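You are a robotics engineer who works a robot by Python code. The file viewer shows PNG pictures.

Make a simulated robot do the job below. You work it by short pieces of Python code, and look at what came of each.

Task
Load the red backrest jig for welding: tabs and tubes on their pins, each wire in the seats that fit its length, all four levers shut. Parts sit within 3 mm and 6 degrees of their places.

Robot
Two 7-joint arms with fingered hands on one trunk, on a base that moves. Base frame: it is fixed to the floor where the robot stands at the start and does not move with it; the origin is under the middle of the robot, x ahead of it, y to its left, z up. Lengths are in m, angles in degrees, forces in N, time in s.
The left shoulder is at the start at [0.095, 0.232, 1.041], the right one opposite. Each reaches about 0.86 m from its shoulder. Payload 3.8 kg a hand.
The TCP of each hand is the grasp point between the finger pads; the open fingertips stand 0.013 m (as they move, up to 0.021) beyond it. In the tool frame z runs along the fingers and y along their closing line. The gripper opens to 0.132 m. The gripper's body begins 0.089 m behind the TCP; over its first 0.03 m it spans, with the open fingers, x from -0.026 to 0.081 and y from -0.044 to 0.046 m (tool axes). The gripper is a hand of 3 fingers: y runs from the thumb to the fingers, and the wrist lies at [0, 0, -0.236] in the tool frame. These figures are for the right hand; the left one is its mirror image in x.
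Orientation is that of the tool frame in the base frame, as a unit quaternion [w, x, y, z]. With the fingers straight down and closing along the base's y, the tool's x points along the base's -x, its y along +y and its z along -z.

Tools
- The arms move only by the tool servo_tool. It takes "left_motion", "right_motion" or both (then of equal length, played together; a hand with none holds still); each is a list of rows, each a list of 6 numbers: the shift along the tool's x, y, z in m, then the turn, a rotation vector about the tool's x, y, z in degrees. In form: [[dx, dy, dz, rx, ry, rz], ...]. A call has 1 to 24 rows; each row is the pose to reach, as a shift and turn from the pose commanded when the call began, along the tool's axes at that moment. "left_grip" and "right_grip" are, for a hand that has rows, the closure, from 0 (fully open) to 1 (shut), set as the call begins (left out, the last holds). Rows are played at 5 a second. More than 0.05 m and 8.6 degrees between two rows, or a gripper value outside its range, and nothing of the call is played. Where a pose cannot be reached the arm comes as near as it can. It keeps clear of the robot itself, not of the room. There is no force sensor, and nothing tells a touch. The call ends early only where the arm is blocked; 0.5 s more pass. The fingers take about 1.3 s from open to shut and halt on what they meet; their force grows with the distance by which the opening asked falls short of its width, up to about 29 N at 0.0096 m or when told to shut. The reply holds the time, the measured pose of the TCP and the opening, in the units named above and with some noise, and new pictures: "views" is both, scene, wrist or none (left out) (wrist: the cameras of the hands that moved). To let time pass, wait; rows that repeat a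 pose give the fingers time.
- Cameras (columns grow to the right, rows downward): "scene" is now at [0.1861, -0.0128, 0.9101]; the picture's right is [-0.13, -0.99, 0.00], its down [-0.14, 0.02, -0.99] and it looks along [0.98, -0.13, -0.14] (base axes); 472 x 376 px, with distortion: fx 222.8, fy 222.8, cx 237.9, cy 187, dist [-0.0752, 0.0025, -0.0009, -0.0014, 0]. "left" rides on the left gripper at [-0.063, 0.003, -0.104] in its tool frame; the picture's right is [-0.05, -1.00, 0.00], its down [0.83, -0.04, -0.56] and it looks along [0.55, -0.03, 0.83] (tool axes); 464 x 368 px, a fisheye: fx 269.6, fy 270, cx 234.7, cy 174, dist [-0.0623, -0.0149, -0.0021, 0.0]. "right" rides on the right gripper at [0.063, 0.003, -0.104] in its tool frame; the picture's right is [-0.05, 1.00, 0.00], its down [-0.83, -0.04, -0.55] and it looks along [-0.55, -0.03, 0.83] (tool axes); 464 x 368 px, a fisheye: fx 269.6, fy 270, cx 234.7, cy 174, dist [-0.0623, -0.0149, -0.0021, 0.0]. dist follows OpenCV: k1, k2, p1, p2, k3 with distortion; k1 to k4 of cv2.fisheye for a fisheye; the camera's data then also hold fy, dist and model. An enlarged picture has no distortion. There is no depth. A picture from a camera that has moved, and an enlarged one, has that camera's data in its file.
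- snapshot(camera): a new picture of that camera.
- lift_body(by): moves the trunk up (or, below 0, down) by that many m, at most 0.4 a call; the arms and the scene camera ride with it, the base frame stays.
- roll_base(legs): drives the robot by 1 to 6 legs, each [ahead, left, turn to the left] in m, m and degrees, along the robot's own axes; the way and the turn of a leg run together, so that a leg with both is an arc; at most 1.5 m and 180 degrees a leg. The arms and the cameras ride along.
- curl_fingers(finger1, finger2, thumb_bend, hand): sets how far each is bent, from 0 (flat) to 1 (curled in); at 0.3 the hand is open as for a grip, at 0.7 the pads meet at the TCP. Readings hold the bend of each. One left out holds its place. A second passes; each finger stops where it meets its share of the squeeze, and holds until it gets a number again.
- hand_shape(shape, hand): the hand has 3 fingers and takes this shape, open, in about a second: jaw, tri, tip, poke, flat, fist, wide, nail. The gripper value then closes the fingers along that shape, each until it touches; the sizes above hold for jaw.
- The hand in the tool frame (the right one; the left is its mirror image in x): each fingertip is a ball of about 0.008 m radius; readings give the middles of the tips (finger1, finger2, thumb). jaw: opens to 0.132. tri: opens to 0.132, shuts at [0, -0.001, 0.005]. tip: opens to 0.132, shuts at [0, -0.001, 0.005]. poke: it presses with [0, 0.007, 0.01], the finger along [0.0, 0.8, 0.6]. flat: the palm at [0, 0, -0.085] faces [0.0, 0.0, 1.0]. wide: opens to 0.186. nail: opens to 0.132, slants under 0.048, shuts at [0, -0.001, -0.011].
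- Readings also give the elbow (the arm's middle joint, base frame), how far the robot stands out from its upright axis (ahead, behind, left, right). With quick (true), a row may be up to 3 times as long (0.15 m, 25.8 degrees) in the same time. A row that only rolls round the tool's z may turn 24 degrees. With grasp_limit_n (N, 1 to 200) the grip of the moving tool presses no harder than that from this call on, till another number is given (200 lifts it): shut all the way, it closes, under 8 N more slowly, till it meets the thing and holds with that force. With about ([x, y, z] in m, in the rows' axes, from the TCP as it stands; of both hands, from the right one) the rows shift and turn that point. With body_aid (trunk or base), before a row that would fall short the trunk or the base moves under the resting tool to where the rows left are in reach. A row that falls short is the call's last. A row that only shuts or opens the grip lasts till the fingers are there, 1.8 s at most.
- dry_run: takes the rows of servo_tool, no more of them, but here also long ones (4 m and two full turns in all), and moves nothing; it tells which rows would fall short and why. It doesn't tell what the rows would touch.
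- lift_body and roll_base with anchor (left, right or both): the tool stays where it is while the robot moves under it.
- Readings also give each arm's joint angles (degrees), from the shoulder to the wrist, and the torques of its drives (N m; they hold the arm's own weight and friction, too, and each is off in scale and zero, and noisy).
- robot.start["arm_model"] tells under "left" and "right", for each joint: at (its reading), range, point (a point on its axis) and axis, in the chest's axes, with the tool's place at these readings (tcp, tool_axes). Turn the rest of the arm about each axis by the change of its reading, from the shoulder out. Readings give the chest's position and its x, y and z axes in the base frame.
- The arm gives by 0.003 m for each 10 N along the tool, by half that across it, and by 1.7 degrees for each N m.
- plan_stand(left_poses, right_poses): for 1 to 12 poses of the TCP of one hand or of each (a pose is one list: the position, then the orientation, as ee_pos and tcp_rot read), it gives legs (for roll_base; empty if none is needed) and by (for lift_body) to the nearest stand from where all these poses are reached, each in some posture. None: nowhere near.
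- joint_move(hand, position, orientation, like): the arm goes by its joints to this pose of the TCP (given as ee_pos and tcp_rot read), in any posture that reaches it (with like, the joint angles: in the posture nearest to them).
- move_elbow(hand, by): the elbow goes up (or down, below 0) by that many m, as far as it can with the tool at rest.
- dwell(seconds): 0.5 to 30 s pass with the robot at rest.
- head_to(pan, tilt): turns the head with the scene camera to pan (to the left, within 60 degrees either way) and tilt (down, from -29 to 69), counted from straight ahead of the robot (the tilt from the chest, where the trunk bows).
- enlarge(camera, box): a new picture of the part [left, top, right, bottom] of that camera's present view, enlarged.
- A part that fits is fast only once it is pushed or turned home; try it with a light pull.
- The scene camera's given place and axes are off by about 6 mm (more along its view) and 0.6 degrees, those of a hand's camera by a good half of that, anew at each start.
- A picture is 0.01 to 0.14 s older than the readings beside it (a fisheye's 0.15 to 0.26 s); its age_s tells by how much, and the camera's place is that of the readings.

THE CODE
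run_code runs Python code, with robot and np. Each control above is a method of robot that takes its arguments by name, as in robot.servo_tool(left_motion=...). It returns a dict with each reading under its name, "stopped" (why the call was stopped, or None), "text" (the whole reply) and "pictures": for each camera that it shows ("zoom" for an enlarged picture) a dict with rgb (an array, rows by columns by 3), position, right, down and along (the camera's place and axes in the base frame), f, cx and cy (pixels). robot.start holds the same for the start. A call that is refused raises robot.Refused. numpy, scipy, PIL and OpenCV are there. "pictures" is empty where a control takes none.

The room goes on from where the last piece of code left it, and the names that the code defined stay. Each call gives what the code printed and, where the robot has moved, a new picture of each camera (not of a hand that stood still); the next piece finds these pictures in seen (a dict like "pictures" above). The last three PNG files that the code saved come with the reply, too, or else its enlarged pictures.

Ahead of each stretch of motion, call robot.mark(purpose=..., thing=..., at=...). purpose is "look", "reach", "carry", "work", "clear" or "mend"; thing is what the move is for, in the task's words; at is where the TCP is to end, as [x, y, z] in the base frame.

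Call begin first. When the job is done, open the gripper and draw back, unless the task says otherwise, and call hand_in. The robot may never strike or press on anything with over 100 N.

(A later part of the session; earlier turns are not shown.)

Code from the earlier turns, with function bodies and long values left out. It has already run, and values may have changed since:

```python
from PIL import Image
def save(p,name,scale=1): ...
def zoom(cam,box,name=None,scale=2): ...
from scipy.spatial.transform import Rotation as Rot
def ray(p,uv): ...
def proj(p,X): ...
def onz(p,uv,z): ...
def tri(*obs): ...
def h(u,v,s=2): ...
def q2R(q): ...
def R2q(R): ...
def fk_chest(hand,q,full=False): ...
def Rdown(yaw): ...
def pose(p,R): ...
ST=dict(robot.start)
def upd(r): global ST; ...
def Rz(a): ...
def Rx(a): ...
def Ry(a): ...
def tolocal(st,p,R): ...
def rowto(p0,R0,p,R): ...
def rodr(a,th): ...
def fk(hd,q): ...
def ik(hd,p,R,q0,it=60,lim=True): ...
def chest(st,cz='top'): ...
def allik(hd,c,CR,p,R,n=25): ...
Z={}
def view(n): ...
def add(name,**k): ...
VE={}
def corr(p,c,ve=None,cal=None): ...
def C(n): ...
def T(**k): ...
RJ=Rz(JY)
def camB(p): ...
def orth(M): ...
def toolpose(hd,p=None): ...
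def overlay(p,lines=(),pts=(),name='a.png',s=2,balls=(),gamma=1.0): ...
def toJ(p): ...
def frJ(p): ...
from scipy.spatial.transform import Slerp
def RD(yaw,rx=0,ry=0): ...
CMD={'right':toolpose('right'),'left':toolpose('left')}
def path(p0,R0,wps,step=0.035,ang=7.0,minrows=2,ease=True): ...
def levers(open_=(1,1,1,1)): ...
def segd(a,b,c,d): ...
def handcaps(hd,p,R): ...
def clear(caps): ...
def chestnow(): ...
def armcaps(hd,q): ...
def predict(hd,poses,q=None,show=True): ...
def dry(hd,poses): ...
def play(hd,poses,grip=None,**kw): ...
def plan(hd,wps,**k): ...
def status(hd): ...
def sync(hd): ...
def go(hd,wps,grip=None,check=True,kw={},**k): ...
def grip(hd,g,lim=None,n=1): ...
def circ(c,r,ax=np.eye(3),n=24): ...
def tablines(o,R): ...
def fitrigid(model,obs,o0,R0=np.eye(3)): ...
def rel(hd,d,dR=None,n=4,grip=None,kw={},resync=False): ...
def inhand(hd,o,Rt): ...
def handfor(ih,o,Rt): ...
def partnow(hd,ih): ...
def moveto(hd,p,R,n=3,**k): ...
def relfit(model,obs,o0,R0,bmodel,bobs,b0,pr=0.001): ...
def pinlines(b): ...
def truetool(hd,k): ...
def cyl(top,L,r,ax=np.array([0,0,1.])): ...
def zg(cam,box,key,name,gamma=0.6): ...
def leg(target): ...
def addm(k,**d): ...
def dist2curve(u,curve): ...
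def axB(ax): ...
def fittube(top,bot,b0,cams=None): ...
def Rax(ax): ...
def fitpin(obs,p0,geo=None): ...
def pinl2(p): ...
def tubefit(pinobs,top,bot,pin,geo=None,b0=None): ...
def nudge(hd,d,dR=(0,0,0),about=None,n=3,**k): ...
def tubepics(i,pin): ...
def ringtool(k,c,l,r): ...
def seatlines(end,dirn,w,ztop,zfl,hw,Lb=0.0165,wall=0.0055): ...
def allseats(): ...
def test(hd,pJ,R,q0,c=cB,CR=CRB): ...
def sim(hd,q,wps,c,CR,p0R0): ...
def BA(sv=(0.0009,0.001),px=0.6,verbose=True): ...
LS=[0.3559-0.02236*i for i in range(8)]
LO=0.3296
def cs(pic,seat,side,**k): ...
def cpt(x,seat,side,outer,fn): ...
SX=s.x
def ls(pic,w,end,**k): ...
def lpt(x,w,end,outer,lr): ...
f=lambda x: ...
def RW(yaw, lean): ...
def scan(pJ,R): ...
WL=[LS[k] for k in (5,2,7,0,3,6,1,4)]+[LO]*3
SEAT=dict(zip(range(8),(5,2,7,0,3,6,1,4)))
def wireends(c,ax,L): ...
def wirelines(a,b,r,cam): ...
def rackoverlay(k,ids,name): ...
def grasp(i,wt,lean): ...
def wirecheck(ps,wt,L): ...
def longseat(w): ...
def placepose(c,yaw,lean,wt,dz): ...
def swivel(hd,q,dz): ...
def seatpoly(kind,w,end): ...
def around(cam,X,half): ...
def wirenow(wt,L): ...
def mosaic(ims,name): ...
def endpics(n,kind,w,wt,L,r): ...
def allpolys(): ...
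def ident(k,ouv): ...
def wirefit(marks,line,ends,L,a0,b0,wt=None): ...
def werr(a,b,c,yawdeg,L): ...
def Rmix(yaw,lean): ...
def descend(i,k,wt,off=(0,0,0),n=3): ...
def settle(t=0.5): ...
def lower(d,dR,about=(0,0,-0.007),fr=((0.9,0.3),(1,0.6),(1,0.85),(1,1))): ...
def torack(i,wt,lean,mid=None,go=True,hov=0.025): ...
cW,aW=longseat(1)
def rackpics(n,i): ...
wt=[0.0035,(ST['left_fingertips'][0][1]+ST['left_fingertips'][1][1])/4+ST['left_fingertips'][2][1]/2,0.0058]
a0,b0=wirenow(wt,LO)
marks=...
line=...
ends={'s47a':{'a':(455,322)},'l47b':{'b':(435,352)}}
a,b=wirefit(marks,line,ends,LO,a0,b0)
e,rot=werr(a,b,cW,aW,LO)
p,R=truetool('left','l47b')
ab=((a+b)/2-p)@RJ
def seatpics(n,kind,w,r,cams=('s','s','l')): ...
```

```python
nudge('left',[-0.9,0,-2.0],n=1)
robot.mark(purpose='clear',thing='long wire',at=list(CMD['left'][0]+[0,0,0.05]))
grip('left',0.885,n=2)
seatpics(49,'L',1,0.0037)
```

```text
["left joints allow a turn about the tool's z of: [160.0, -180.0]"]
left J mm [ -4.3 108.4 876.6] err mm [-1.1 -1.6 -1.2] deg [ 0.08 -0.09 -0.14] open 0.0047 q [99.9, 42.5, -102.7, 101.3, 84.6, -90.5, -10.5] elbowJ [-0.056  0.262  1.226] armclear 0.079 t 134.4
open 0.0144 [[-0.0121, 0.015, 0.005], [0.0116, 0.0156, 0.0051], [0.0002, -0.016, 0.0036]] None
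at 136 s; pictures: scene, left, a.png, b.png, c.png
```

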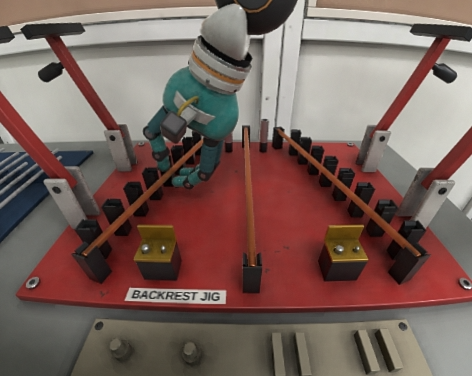

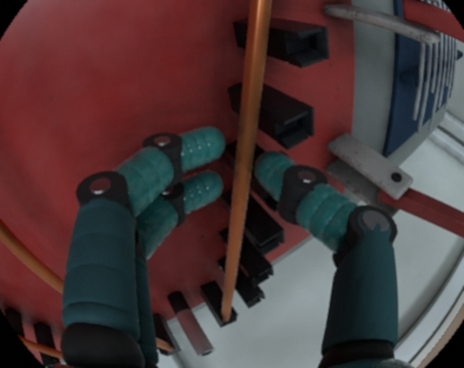

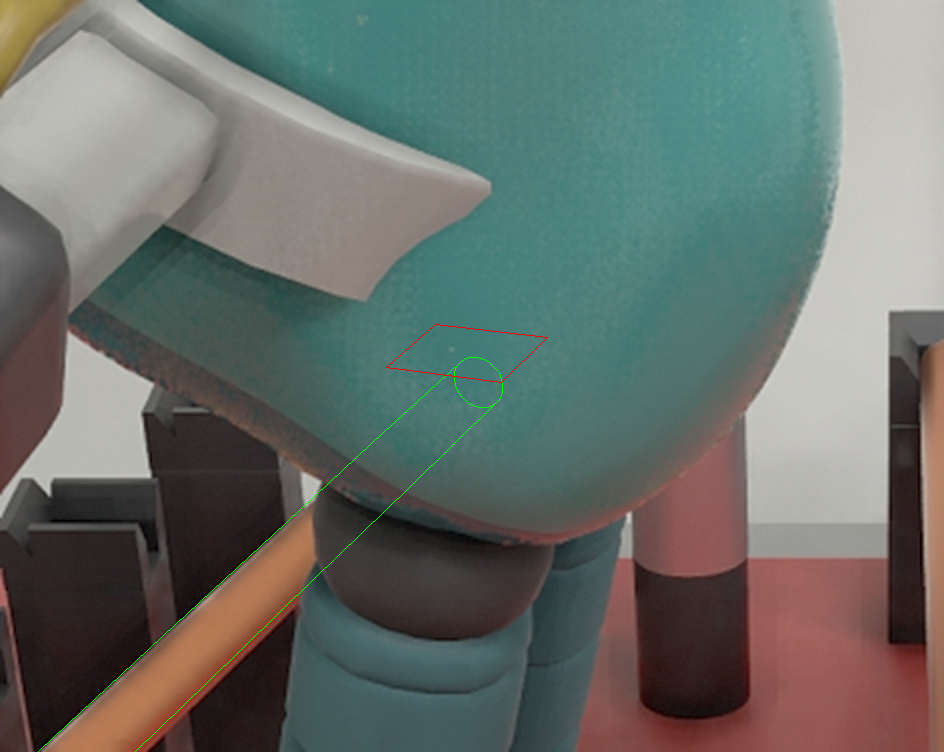

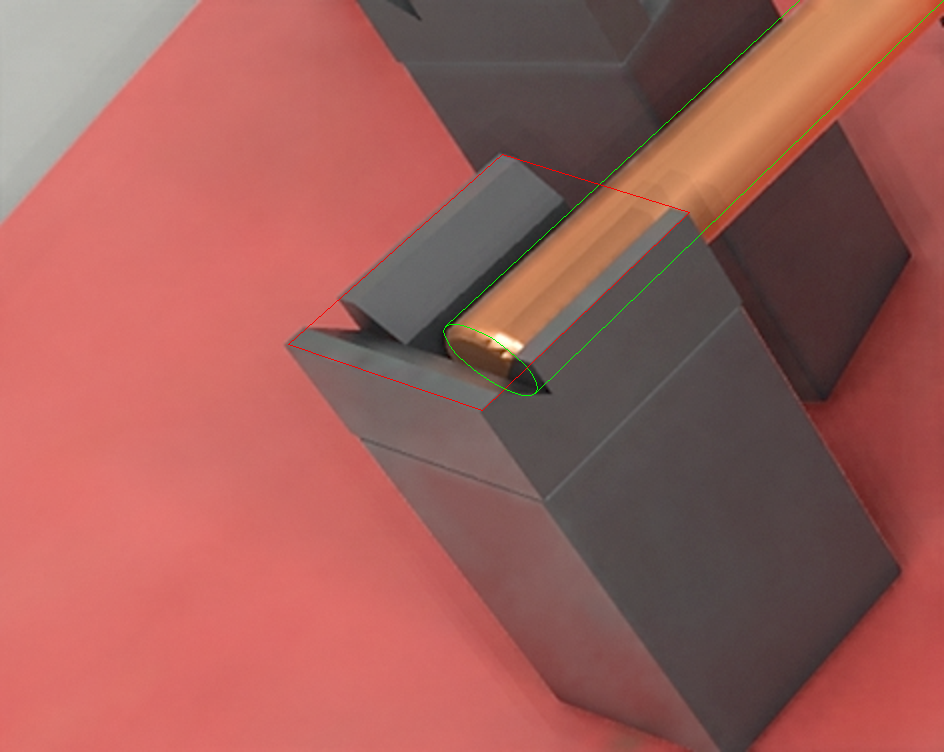

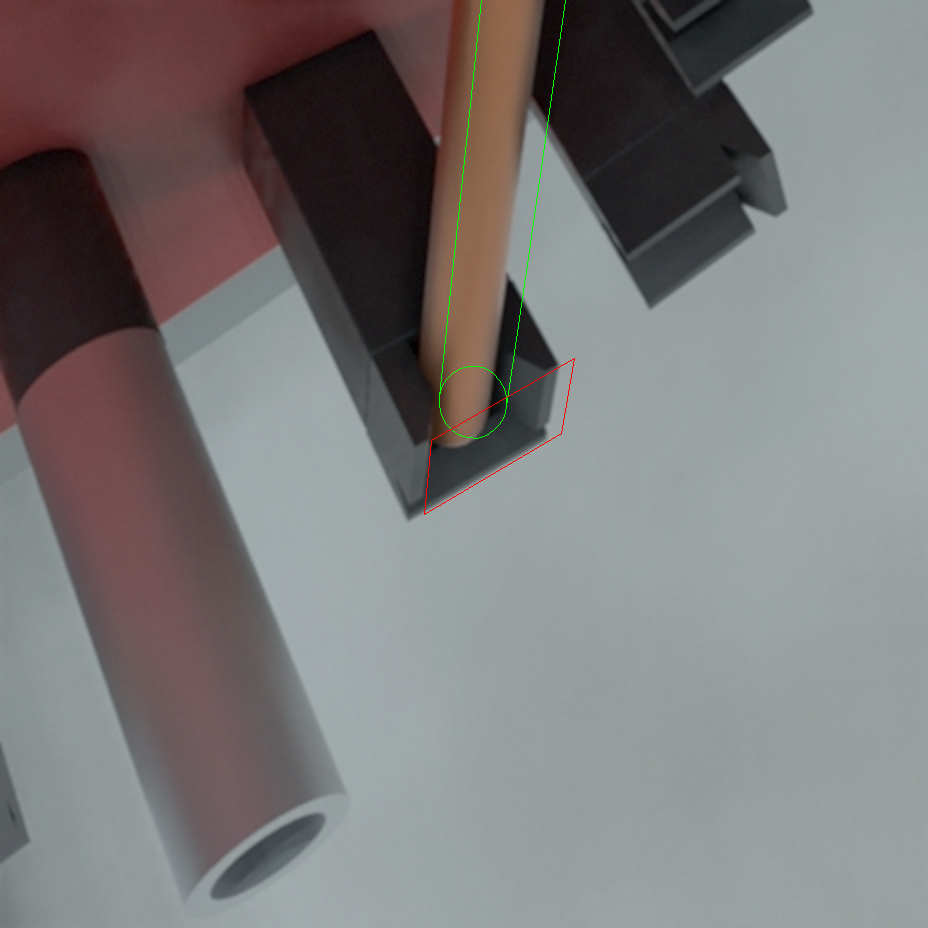

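```python
ZC=0.8789
wtS=[0.0,-0.001,0.006]
def torack(i,wt,lean,go=True,hov=0.025):
    p0,R0=CMD['left']; pg,Rg=grasp(i,wt,lean); up=(-R0[:,2]+np.array([0,0,1.]));up/=np.linalg.norm(up); P0=toJ(p0); G=toJ(pg)
    sl=Slerp([0,1],Rot.from_matrix(np.array([R0,Rg]))); Ri=lambda f:sl(f).as_matrix()
    wps=[(p0+up*0.02,R0),(p0+up*0.07,Ri(0.03)),(frJ([P0[0]*0.7,max(P0[1]+0.03,0.09),1.07]),Ri(0.35)),(frJ([P0[0]*0.3-0.015,0.265,1.122]),Ri(0.7)),(frJ([G[0],max(0.40,G[1]-0.12),1.095]),Ri(0.93)),(pg-Rg[:,2]*0.12,Rg),(pg-Rg[:,2]*hov,Rg)]
    ps=plan('left',wps,step=0.046,ang=8)
    ps[-1:]=[((ps[-2][0]*0.3+ps[-1][0]*0.7),ps[-1][1]),ps[-1]] if len(ps)<24 else ps[-1:]
    print(len(ps),'rows'); q=predict('left',ps); ok=dry('left',ps)
    hc=min(clear(handcaps('left',p,R)) for p,R in ps)
    if go and ok and hc>0.015:
        robot.mark(purpose='reach',thing='long wire' if i>7 else 'cross wire',at=list(pg)); play('left',ps); settle(); return True
    return ps
out=torack(7,wtS,-12)
if out is True: rackpics(50,7)
```

```text
22 rows
pred err 0.0001 armclear 0.094 handclear 0.026 q [  94.  113. -126.   82.  131.  -59. -107.] elbowJ [-0.284  0.56   1.27 ]
22 rows: every row is in reach
["left joints allow a turn about the tool's z of: [60.0, -280.0]"]
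left J mm [-39.  579.3 883.3] err mm [-1.1  0.7 -0.8] deg [ 0.19  0.03 -0.13] open 0.0154 q [88.8, 112.4, -121.7, 82.2, 132.0, -57.9, -107.6] elbowJ [-0.281  0.56   1.271] armclear 0.205 t 140.6
reported [ 1.   0.1 30.6] by cmd [-0. -1. 31.]
at 141 s; pictures: scene, left, a.png, b.png
```

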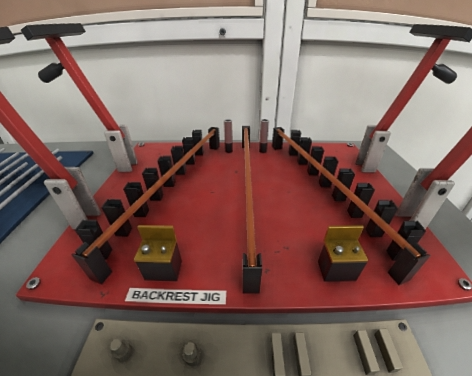

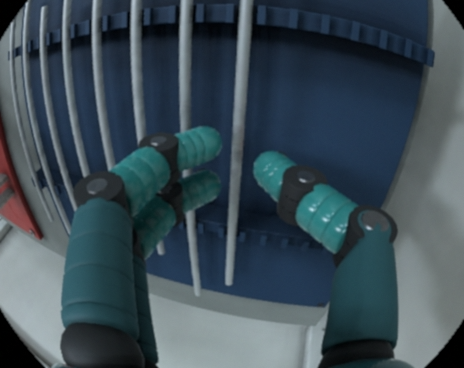

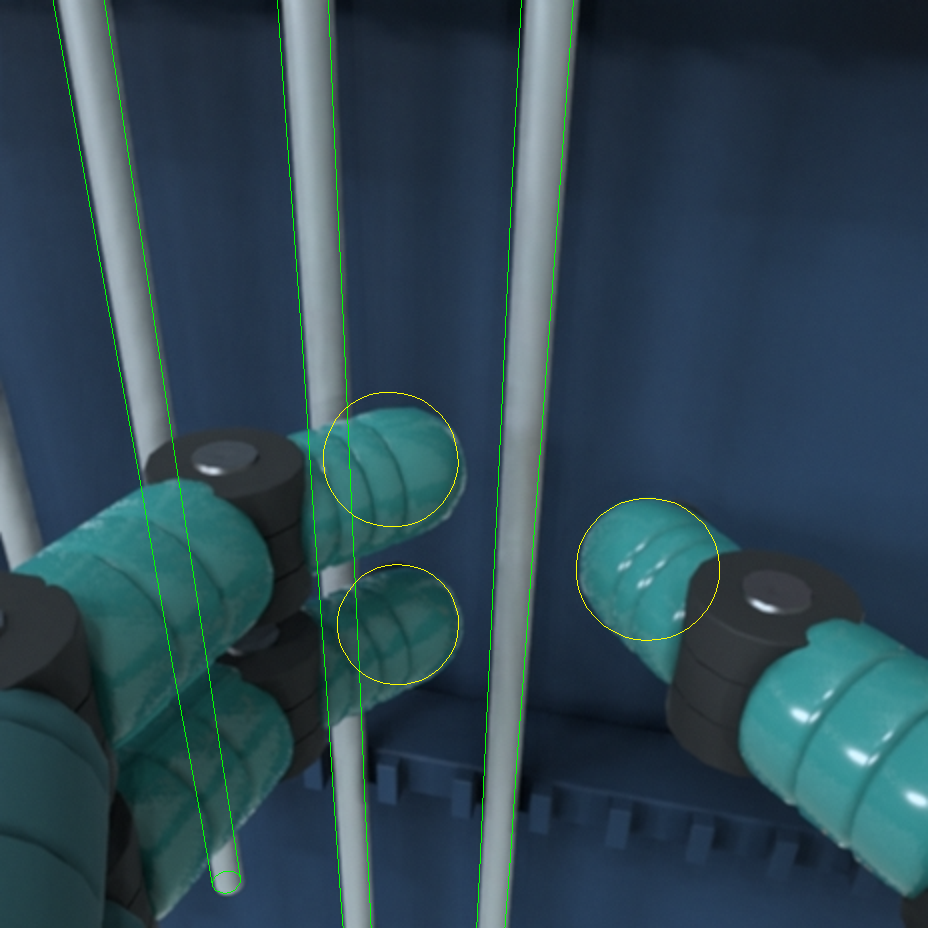

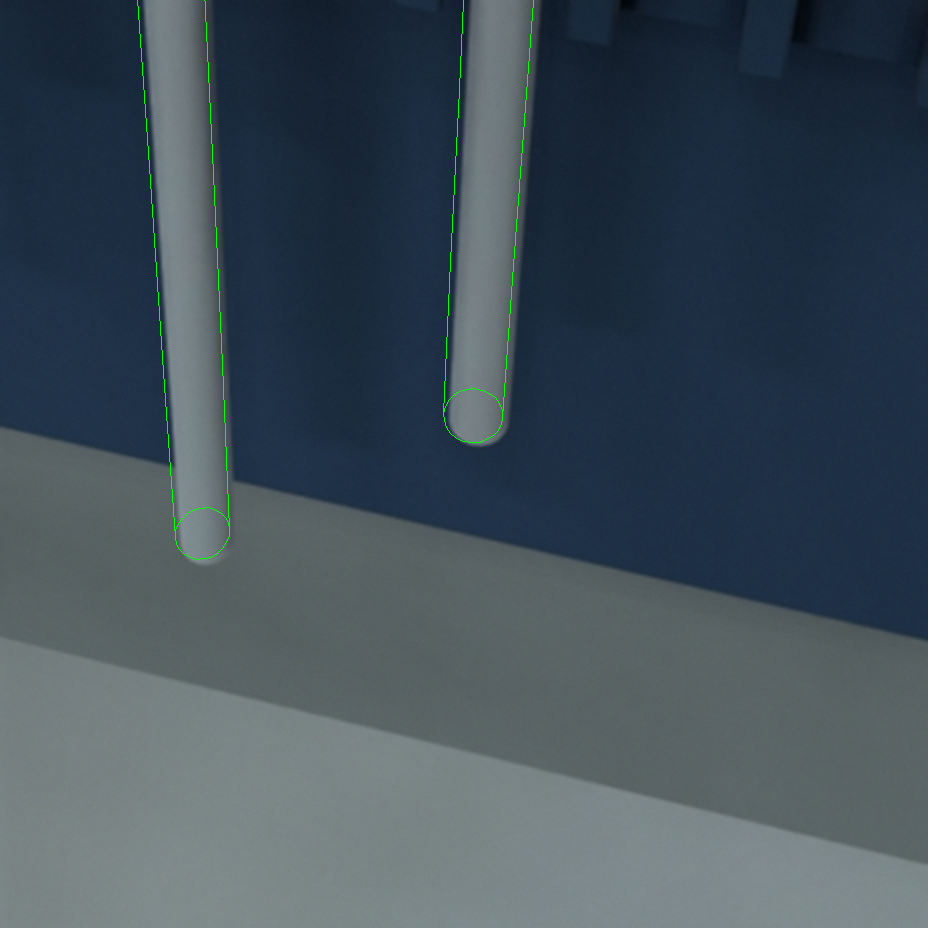

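```python
def crossc(s): return np.array([SX[0]+SX[2]*(s-3.5),SX[1],ZC])
def pick(i,k,off):
    descend(i,k,wtS,off=off); grip('left',1.0,lim=15)
    f=ST['left_fingertips']; return [0.0,(f[0][1]+f[1][1])/4+f[2][1]/2,0.007]
def carryplan(i,wt,lean=10,dz=0.018,dx=0.0):
    s=SEAT[i]; c=crossc(s)+[dx,0,0]; p0,R0=CMD['left']; P0=toJ(p0); ph,Rh=placepose(c,90,lean,wt,dz); x=c[0]
    wps=[(p0+[0,0,0.022],R0),(frJ([P0[0],P0[1]-(0.012 if i>3 else -0.0),0.98]),R0),(frJ([-0.03,min(0.46,P0[1]-0.005),1.10]),RW(172,-6)),(frJ([-0.02+0.15*x,0.26,1.125]),RW(140,0)),(frJ([0.6*x,0.06,1.10]),RW(108,6)),(ph+RJ@[-0.1*x,0,0.09],Rh),(ph,Rh)]
    ps=[(p0+[0,0,0.007],R0)]+path(p0+[0,0,0.007],R0,wps,step=0.046,ang=8.2)
    if len(ps)<24: ps[-1:]=[((ps[-2][0]*0.3+ps[-1][0]*0.7),ps[-1][1]),ps[-1]]
    print(len(ps),'rows'); predict('left',ps); ok=dry('left',ps); wc=wirecheck(ps,wt,WL[i])
    return ps,ok and wc>0.012,ph
wt=pick(7,'l50a',(1.2,-0.3,0)); print(wt)
ps,ok,ph=carryplan(7,wt)
for p,R in ps[::2]: print(toJ(p).round(3),round(clear(handcaps('left',p,R)),3))
```

```text
cur [ 2.2 -0.2 30.6]
["left joints allow a turn about the tool's z of: [60.0, -280.0]"]
left J mm [-35.7 574.2 858.6] err mm [ 0.   1.4 -1.5] deg [ 0.19  0.12 -0.07] open 0.0154 q [86.1, 109.2, -123.4, 81.6, 135.3, -53.5, -109.1] elbowJ [-0.266  0.554  1.264] armclear 0.202 t 142.1
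open 0.0034 [[-0.0118, 0.0089, 0.0056], [0.0122, 0.0094, 0.0058], [-0.0005, -0.009, 0.0033]] None
[0.0, 7.500000000000041e-05, 0.007]
24 rows
pred err 0.0001 armclear 0.082 handclear 0.030 q [ 97.  46. -90. 100.  83. -74. -88.] elbowJ [-0.056  0.285  1.219]
24 rows: every row is in reach
wire clear 0.040 at row 14, max y 0.672
[-0.036  0.573  0.867] 0.223
[-0.036  0.569  0.934] 0.211
[-0.035  0.548  1.014] 0.187
[-0.032  0.489  1.085] 0.153
[-0.027  0.418  1.11 ] 0.102
[-0.022  0.331  1.122] 0.047
[-0.016  0.244  1.125] 0.033
[-0.002  0.152  1.118] 0.085
[0.011 0.073 1.104] 0.151
[0.015 0.017 1.052] 0.175
[ 0.017 -0.     0.966] 0.166
[ 0.019 -0.     0.91 ] 0.158
at 143 s; pictures: scene, left
```

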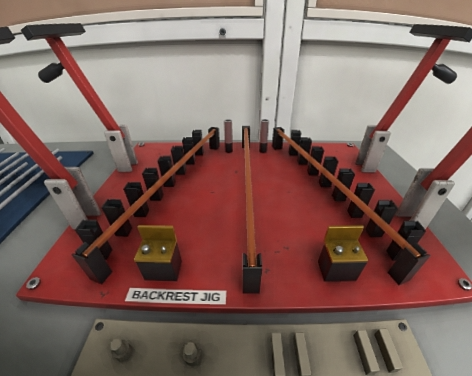

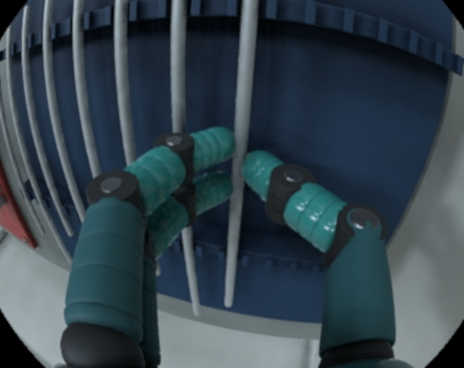

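```python
def carry(n,i,ps,ph,wt):
    robot.mark(purpose='carry',thing='cross wire',at=list(ph-[0,0,0.017])); play('left',ps); settle()
    VE['s%d'%n]=VE['s47'].copy(); VE['r%d'%n]=VE['r34'].copy(); endpics(n,'C',SEAT[i],wt,WL[i],0.003)
carry(51,7,ps,ph,wt)
```

```text
["left joints allow a turn about the tool's z of: [80.0, -260.0]"]
left J mm [ 18.8  -1.5 905. ] err mm [ 0.  -1.4  1.2] deg [-0.17  0.12 -0.3 ] open 0.0016 q [94.7, 46.2, -86.9, 99.6, 81.5, -75.3, -88.7] elbowJ [-0.054  0.288  1.207] armclear 0.073 t 148.5
model ends [ 20.5 131.6 897.3] [  19.2 -134.9  898.1]
at 149 s; pictures: scene, left, a.png, b.png, c.png
```

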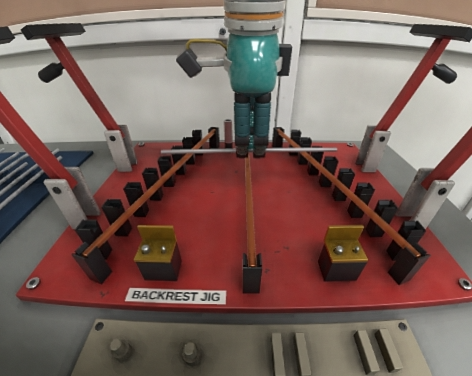

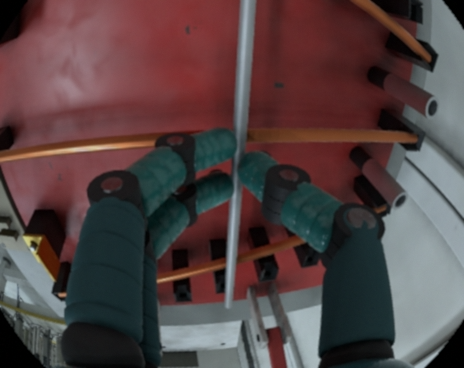

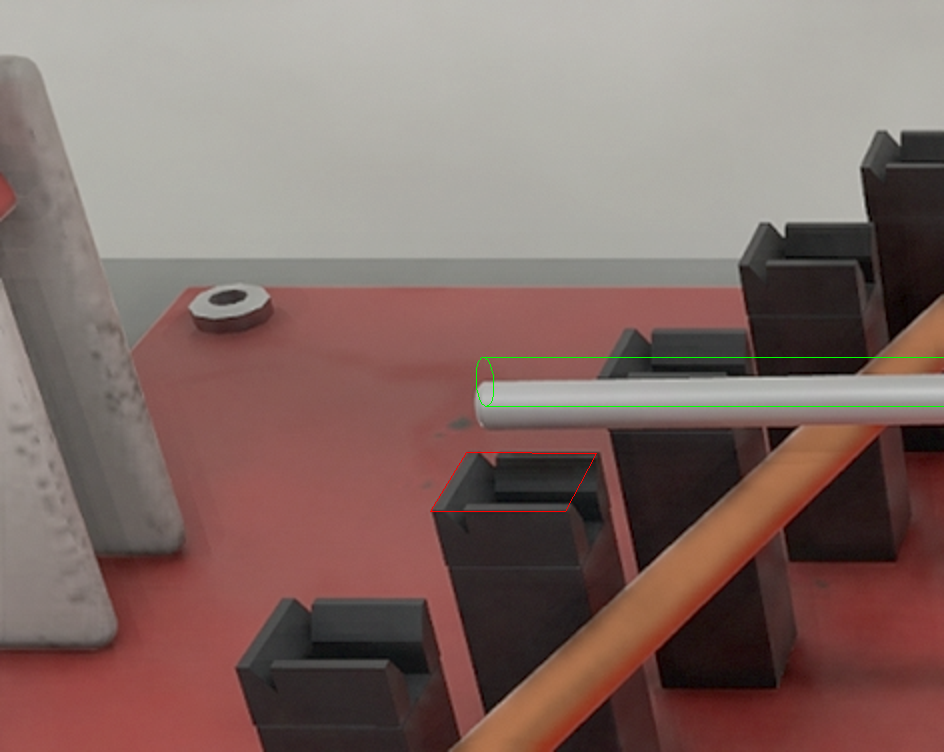

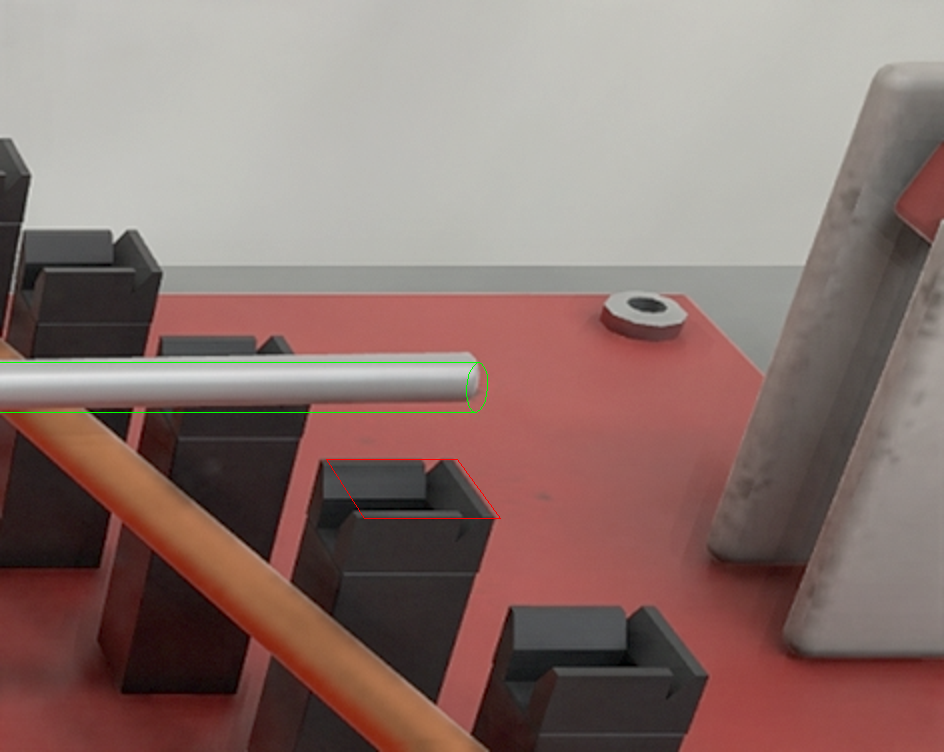

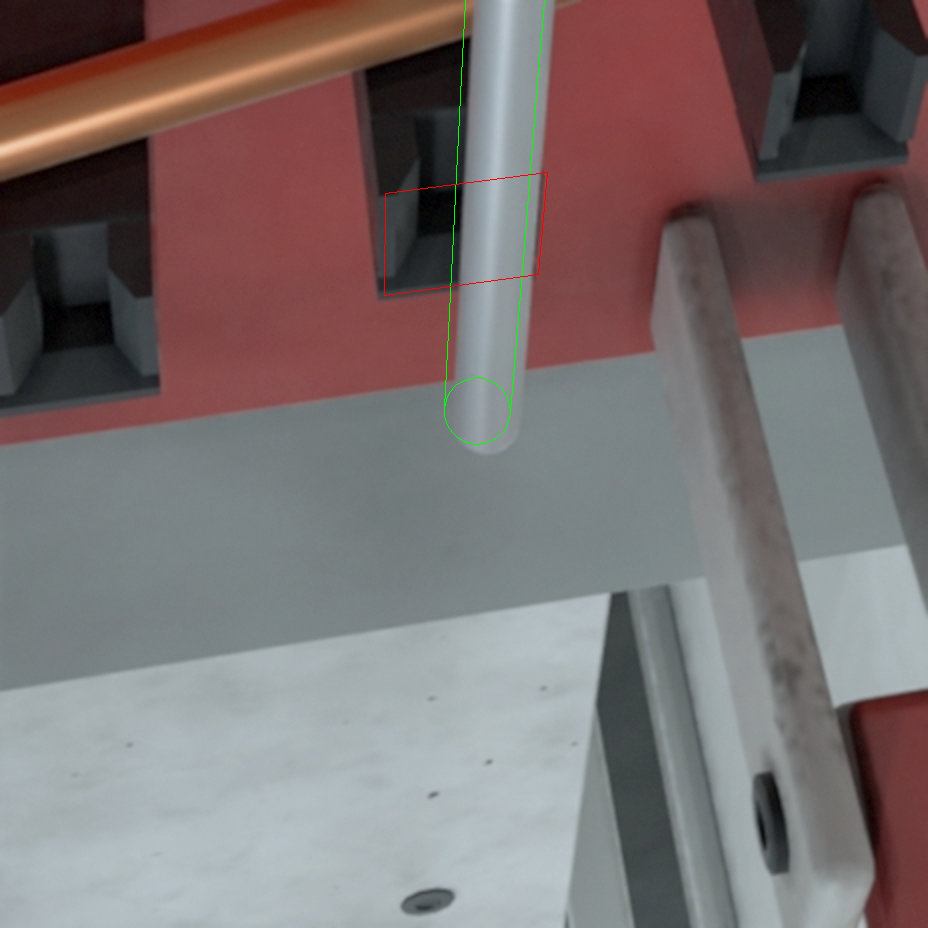

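```python
print(ST['left_fingertips'],ST['left_opening'])
a0,b0=wirenow(wt,WL[7])
Z['l51c']=zoom('left',[160,0,330,200]); p,R=truetool('left','l51c')
overlay(C('l51c'),wirelines(a0,b0,0.003,C('l51c')),balls=[(p+R@np.array(t),r) for t,r in zip(ST['left_fingertips'],(.008,.008,.009))],name='a.png',gamma=0.7)
Z['s51c']=around('scene',p,25); overlay(C('s51c'),wirelines(a0,b0,0.003,C('s51c')),balls=[(p+R@np.array(t),r) for t,r in zip(ST['left_fingertips'],(.008,.008,.009))],name='b.png',gamma=0.7)
Z['r51c']=zoom('right',[360,0,464,30]); overlay(C('r51c'),wirelines(a0,b0,0.003,C('r51c'))+[seatpoly('C',4,-1)],name='c.png',gamma=0.7)
```

```text
[[-0.0118, 0.0089, 0.0056], [0.0122, 0.0094, 0.0058], [0.0002, -0.0085, 0.0047]] 0.0016
at 149 s; pictures: a.png, b.png, c.png
```

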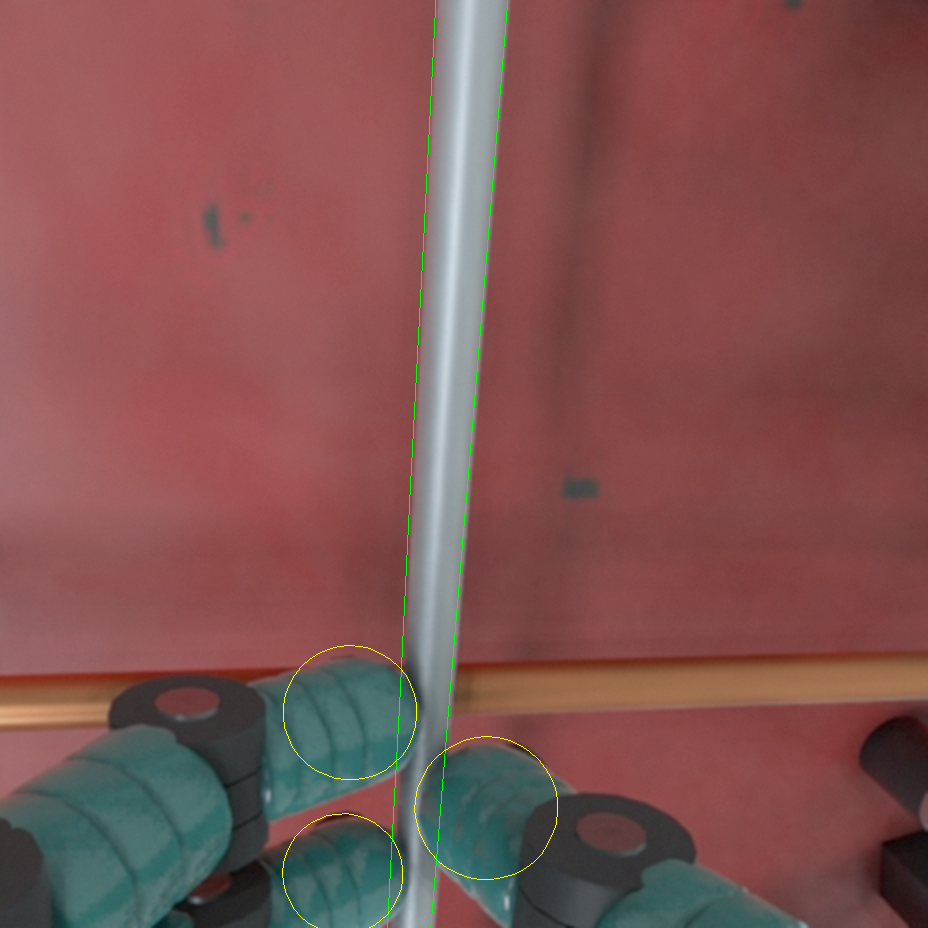

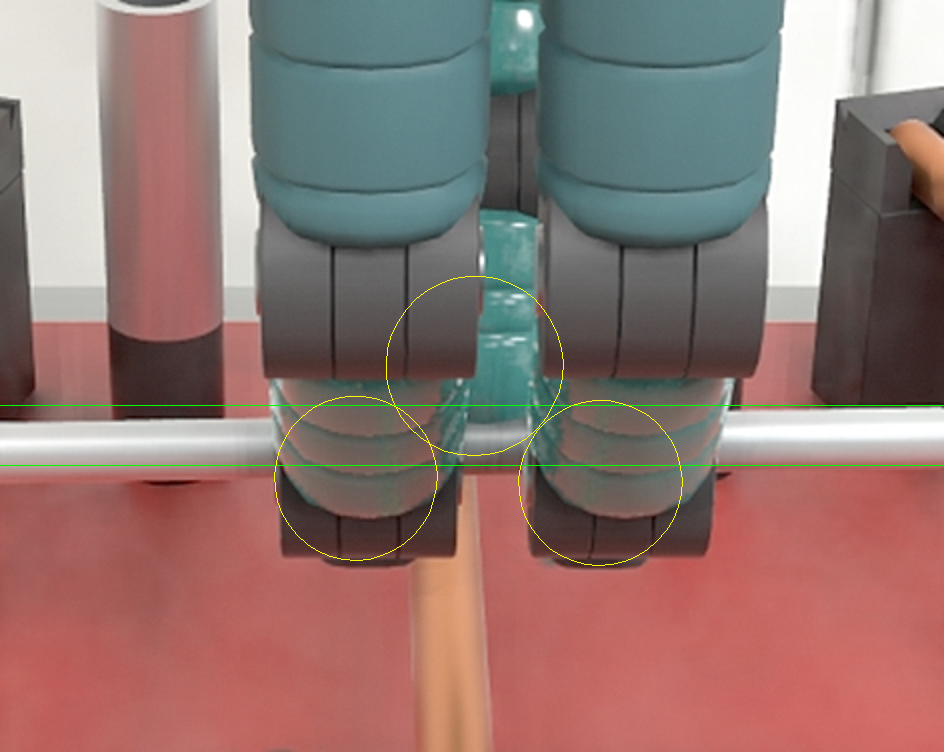

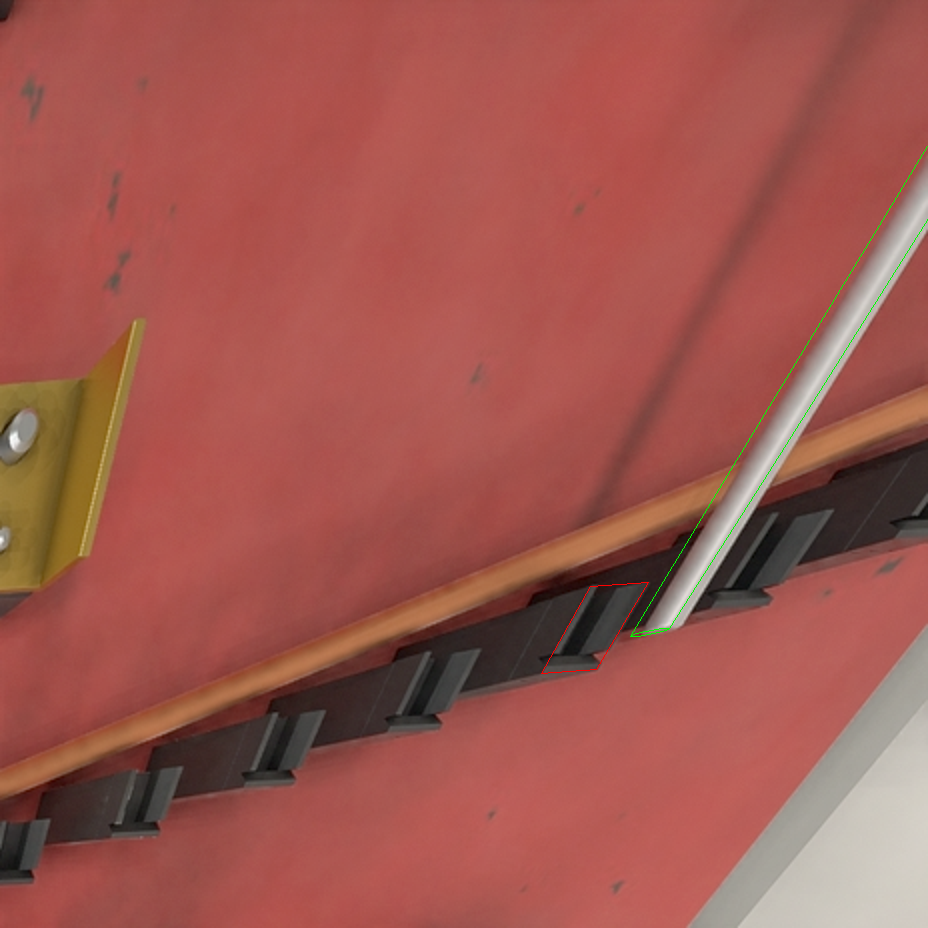

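```python
marks={'s51a':[((467,452),(467,452)),((432,511),(432,511)),((598,452),(598,452))],
 's51b':[((458,459),(455,459)),((499,518),(494,518)),((327,459),(322,459))],
 'l51b':[((385,295),(379,300)),((385,193),(380,197))],
 'r51c':[((590,587),(594,587)),((648,582),(648,582)),((598,670),(598,670))]}
line={'s51a':[(900,399)],'s51b':[(50,384)],'s51c':[(50,450),(900,437)],'l51b':[(513,0)],'l51c':[(473,0),(440,450)],'r51c':[(910,221),(790,418)]}
ends={'s51a':{'a':(485,405)},'s51b':{'b':(473,376)},'l51b':{'b':(487,422)},'r51c':{'b':(665,628)}}
a,b=wirefit(marks,line,ends,WL[7],a0,b0); e,rot=werr(a,b,crossc(4),90,WL[7])
```

```text
l51 [-0.2 -0.1 -0.4] [-0.02 -0.02  0.19] | r51 [-2.2  0.1  0.5] [-0.02  0.09 -0.16] | s51 [-0.6  0.  -0.2] [-0.02 -0.    0.04] | 
res [-0.1  0.2 -0.4 -0.  -0.3  0.2  0.1  0.2  0.9  0.   0.5  0.2 -0.  -0.2  0.2  0.  -0.9 -0.3  1.2  0.4  0.2 -0.1  0.1  0.4  0.1  0.3  0.  -0.9  1.   0.2  0.2
  0.4  0.1 -0.9 -0.1 -0.2  0.1 -0.5 -0.1]
ends [ 20.3 132.  894.1] [  20.3 -134.4  899.2] sd [0.4 0.2 0.3] [0.2  0.12]
in hand [-0.5 -0.2  7.7] [-0.23 -0.88] true-cmd [-0.  -1.5  0.4]
centre err mm [ 0.4 -1.1 17.8] end errs [ 0.4 -1.1 15.2] [ 0.4 -1.  20.3] fix rot [ 1.1 -0.   0. ]
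at 149 s; pictures: none, as the robot has not moved
```

```python
p,R=truetool('left','l51b'); ab=((a+b)/2-p)@RJ
lower([-0.4,1.1,-13.6],rot+np.array([0,6,0]),about=ab,fr=((0.4,0.15),(0.8,0.4),(1,0.7),(1,0.9),(1,1))); settle()
seatpics(52,'C',4,0.003)
p,R=toolpose('left'); Z['s52c']=around('scene',p,25); overlay(C('s52c'),name='d.png',gamma=0.7)
ims=[Image.open(n).crop((170,130,770,630)) for n in ('a.png','b.png')]; mosaic(ims,'a.png')
ims=[Image.open('c.png').crop((170,150,770,650)),Image.open('d.png').crop((170,230,770,730))]; mosaic(ims,'b.png')
import os; os.remove('c.png'); os.remove('d.png')
```

```text
["left joints allow a turn about the tool's z of: [70.0, -270.0]"]
left J mm [ 18.    0.3 890.8] err mm [-1.2 -0.5  0.5] deg [ 0.03  0.01 -0.28] open 0.0016 q [93.7, 44.4, -87.3, 93.5, 87.7, -75.7, -94.8] elbowJ [-0.052  0.279  1.2  ] armclear 0.067 t 150.2
at 151 s; pictures: scene, left, a.png, b.png
```

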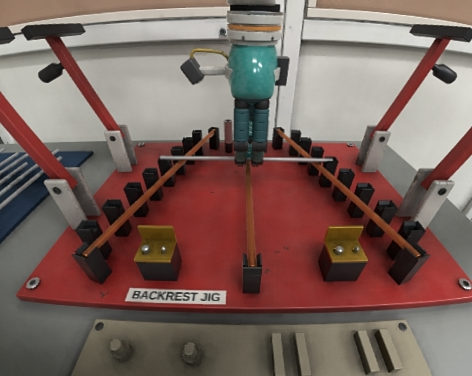

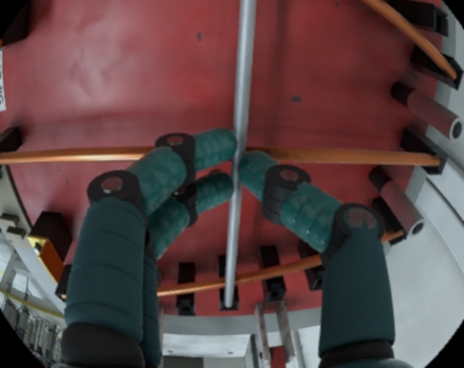

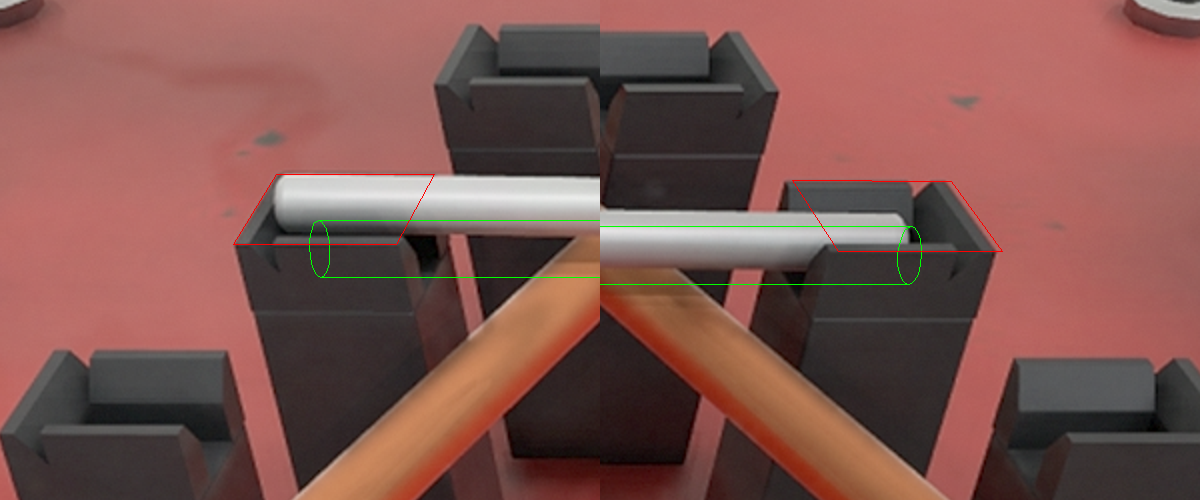

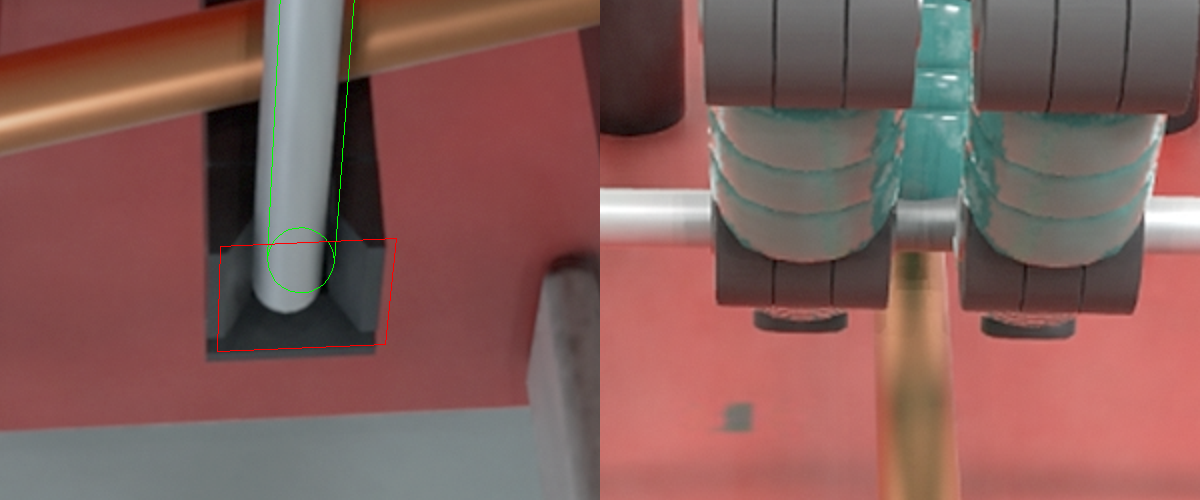

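```python
nudge('left',[0,-1.4,-1.0],n=1)
robot.mark(purpose='clear',thing='cross wire',at=list(CMD['left'][0]+[0,0,0.05]))
grip('left',0.885,n=2)
def seatmos(n,s):
    seatpics(n,'C',s,0.003)
    ims=[Image.open(n_).crop((220,180,720,580)) for n_ in ('a.png','b.png')]+[Image.open('c.png').crop((270,200,670,600))]; os.remove('b.png'); os.remove('c.png'); mosaic(ims,'a.png')
seatmos(53,4)
```

```text
["left joints allow a turn about the tool's z of: [70.0, -270.0]"]
left J mm [ 18.2   0.2 890.4] err mm [-1.   0.8  1.1] deg [-0.01 -0.06 -0.27] open 0.0017 q [93.6, 44.4, -87.3, 93.5, 87.6, -75.6, -94.7] elbowJ [-0.052  0.279  1.2  ] armclear 0.066 t 151.2
open 0.0167 [[-0.0121, 0.0146, 0.0053], [0.0122, 0.0152, 0.0055], [0.0006, -0.0176, 0.0038]] None
at 153 s; pictures: scene, left, a.png
```

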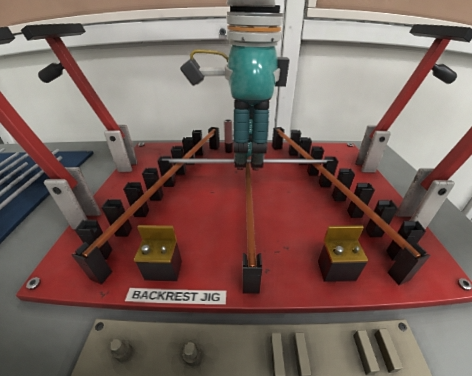

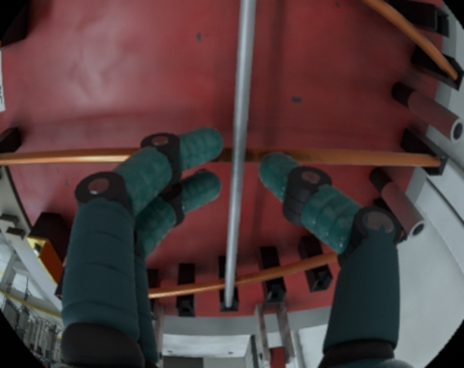

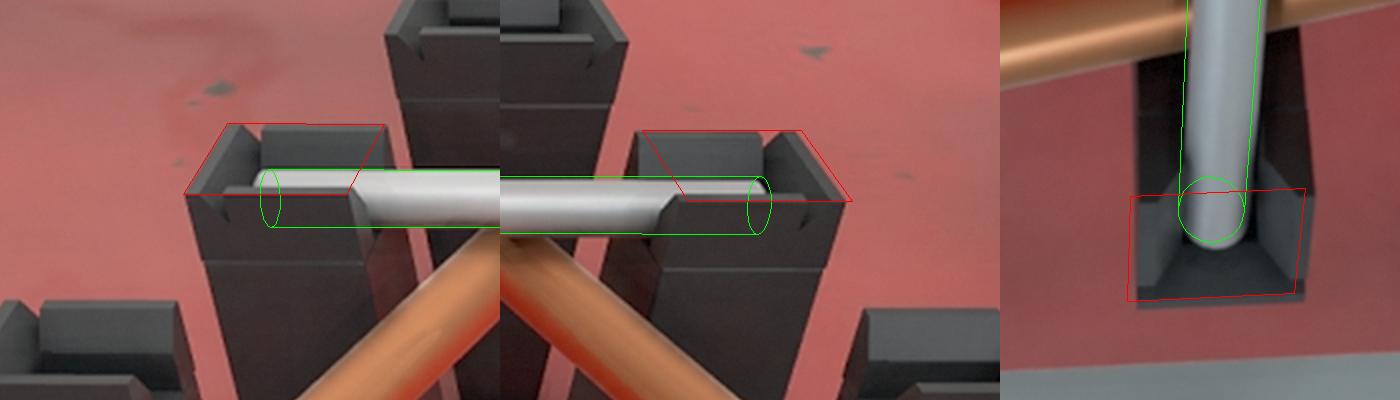

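```python
out=torack(6,wtS,-12)
if out is True: rackpics(54,6)
```

```text
23 rows
pred err 0.0001 armclear 0.077 handclear 0.026 q [  84.  114. -114.   89.  128.  -57. -100.] elbowJ [-0.288  0.56   1.275]
23 rows: every row is in reach
["left joints allow a turn about the tool's z of: [70.0, -270.0]"]
left J mm [-39.3 548.4 882.1] err mm [-1.  -0.3 -1.9] deg [-0.1   0.01 -0.15] open 0.0163 q [80.7, 113.4, -112.0, 89.1, 129.0, -55.5, -101.5] elbowJ [-0.285  0.559  1.276] armclear 0.205 t 157.5
reported [ 0.9 -1.1 29.4] by cmd [-0. -1. 31.]
at 158 s; pictures: scene, left, a.png, b.png
```

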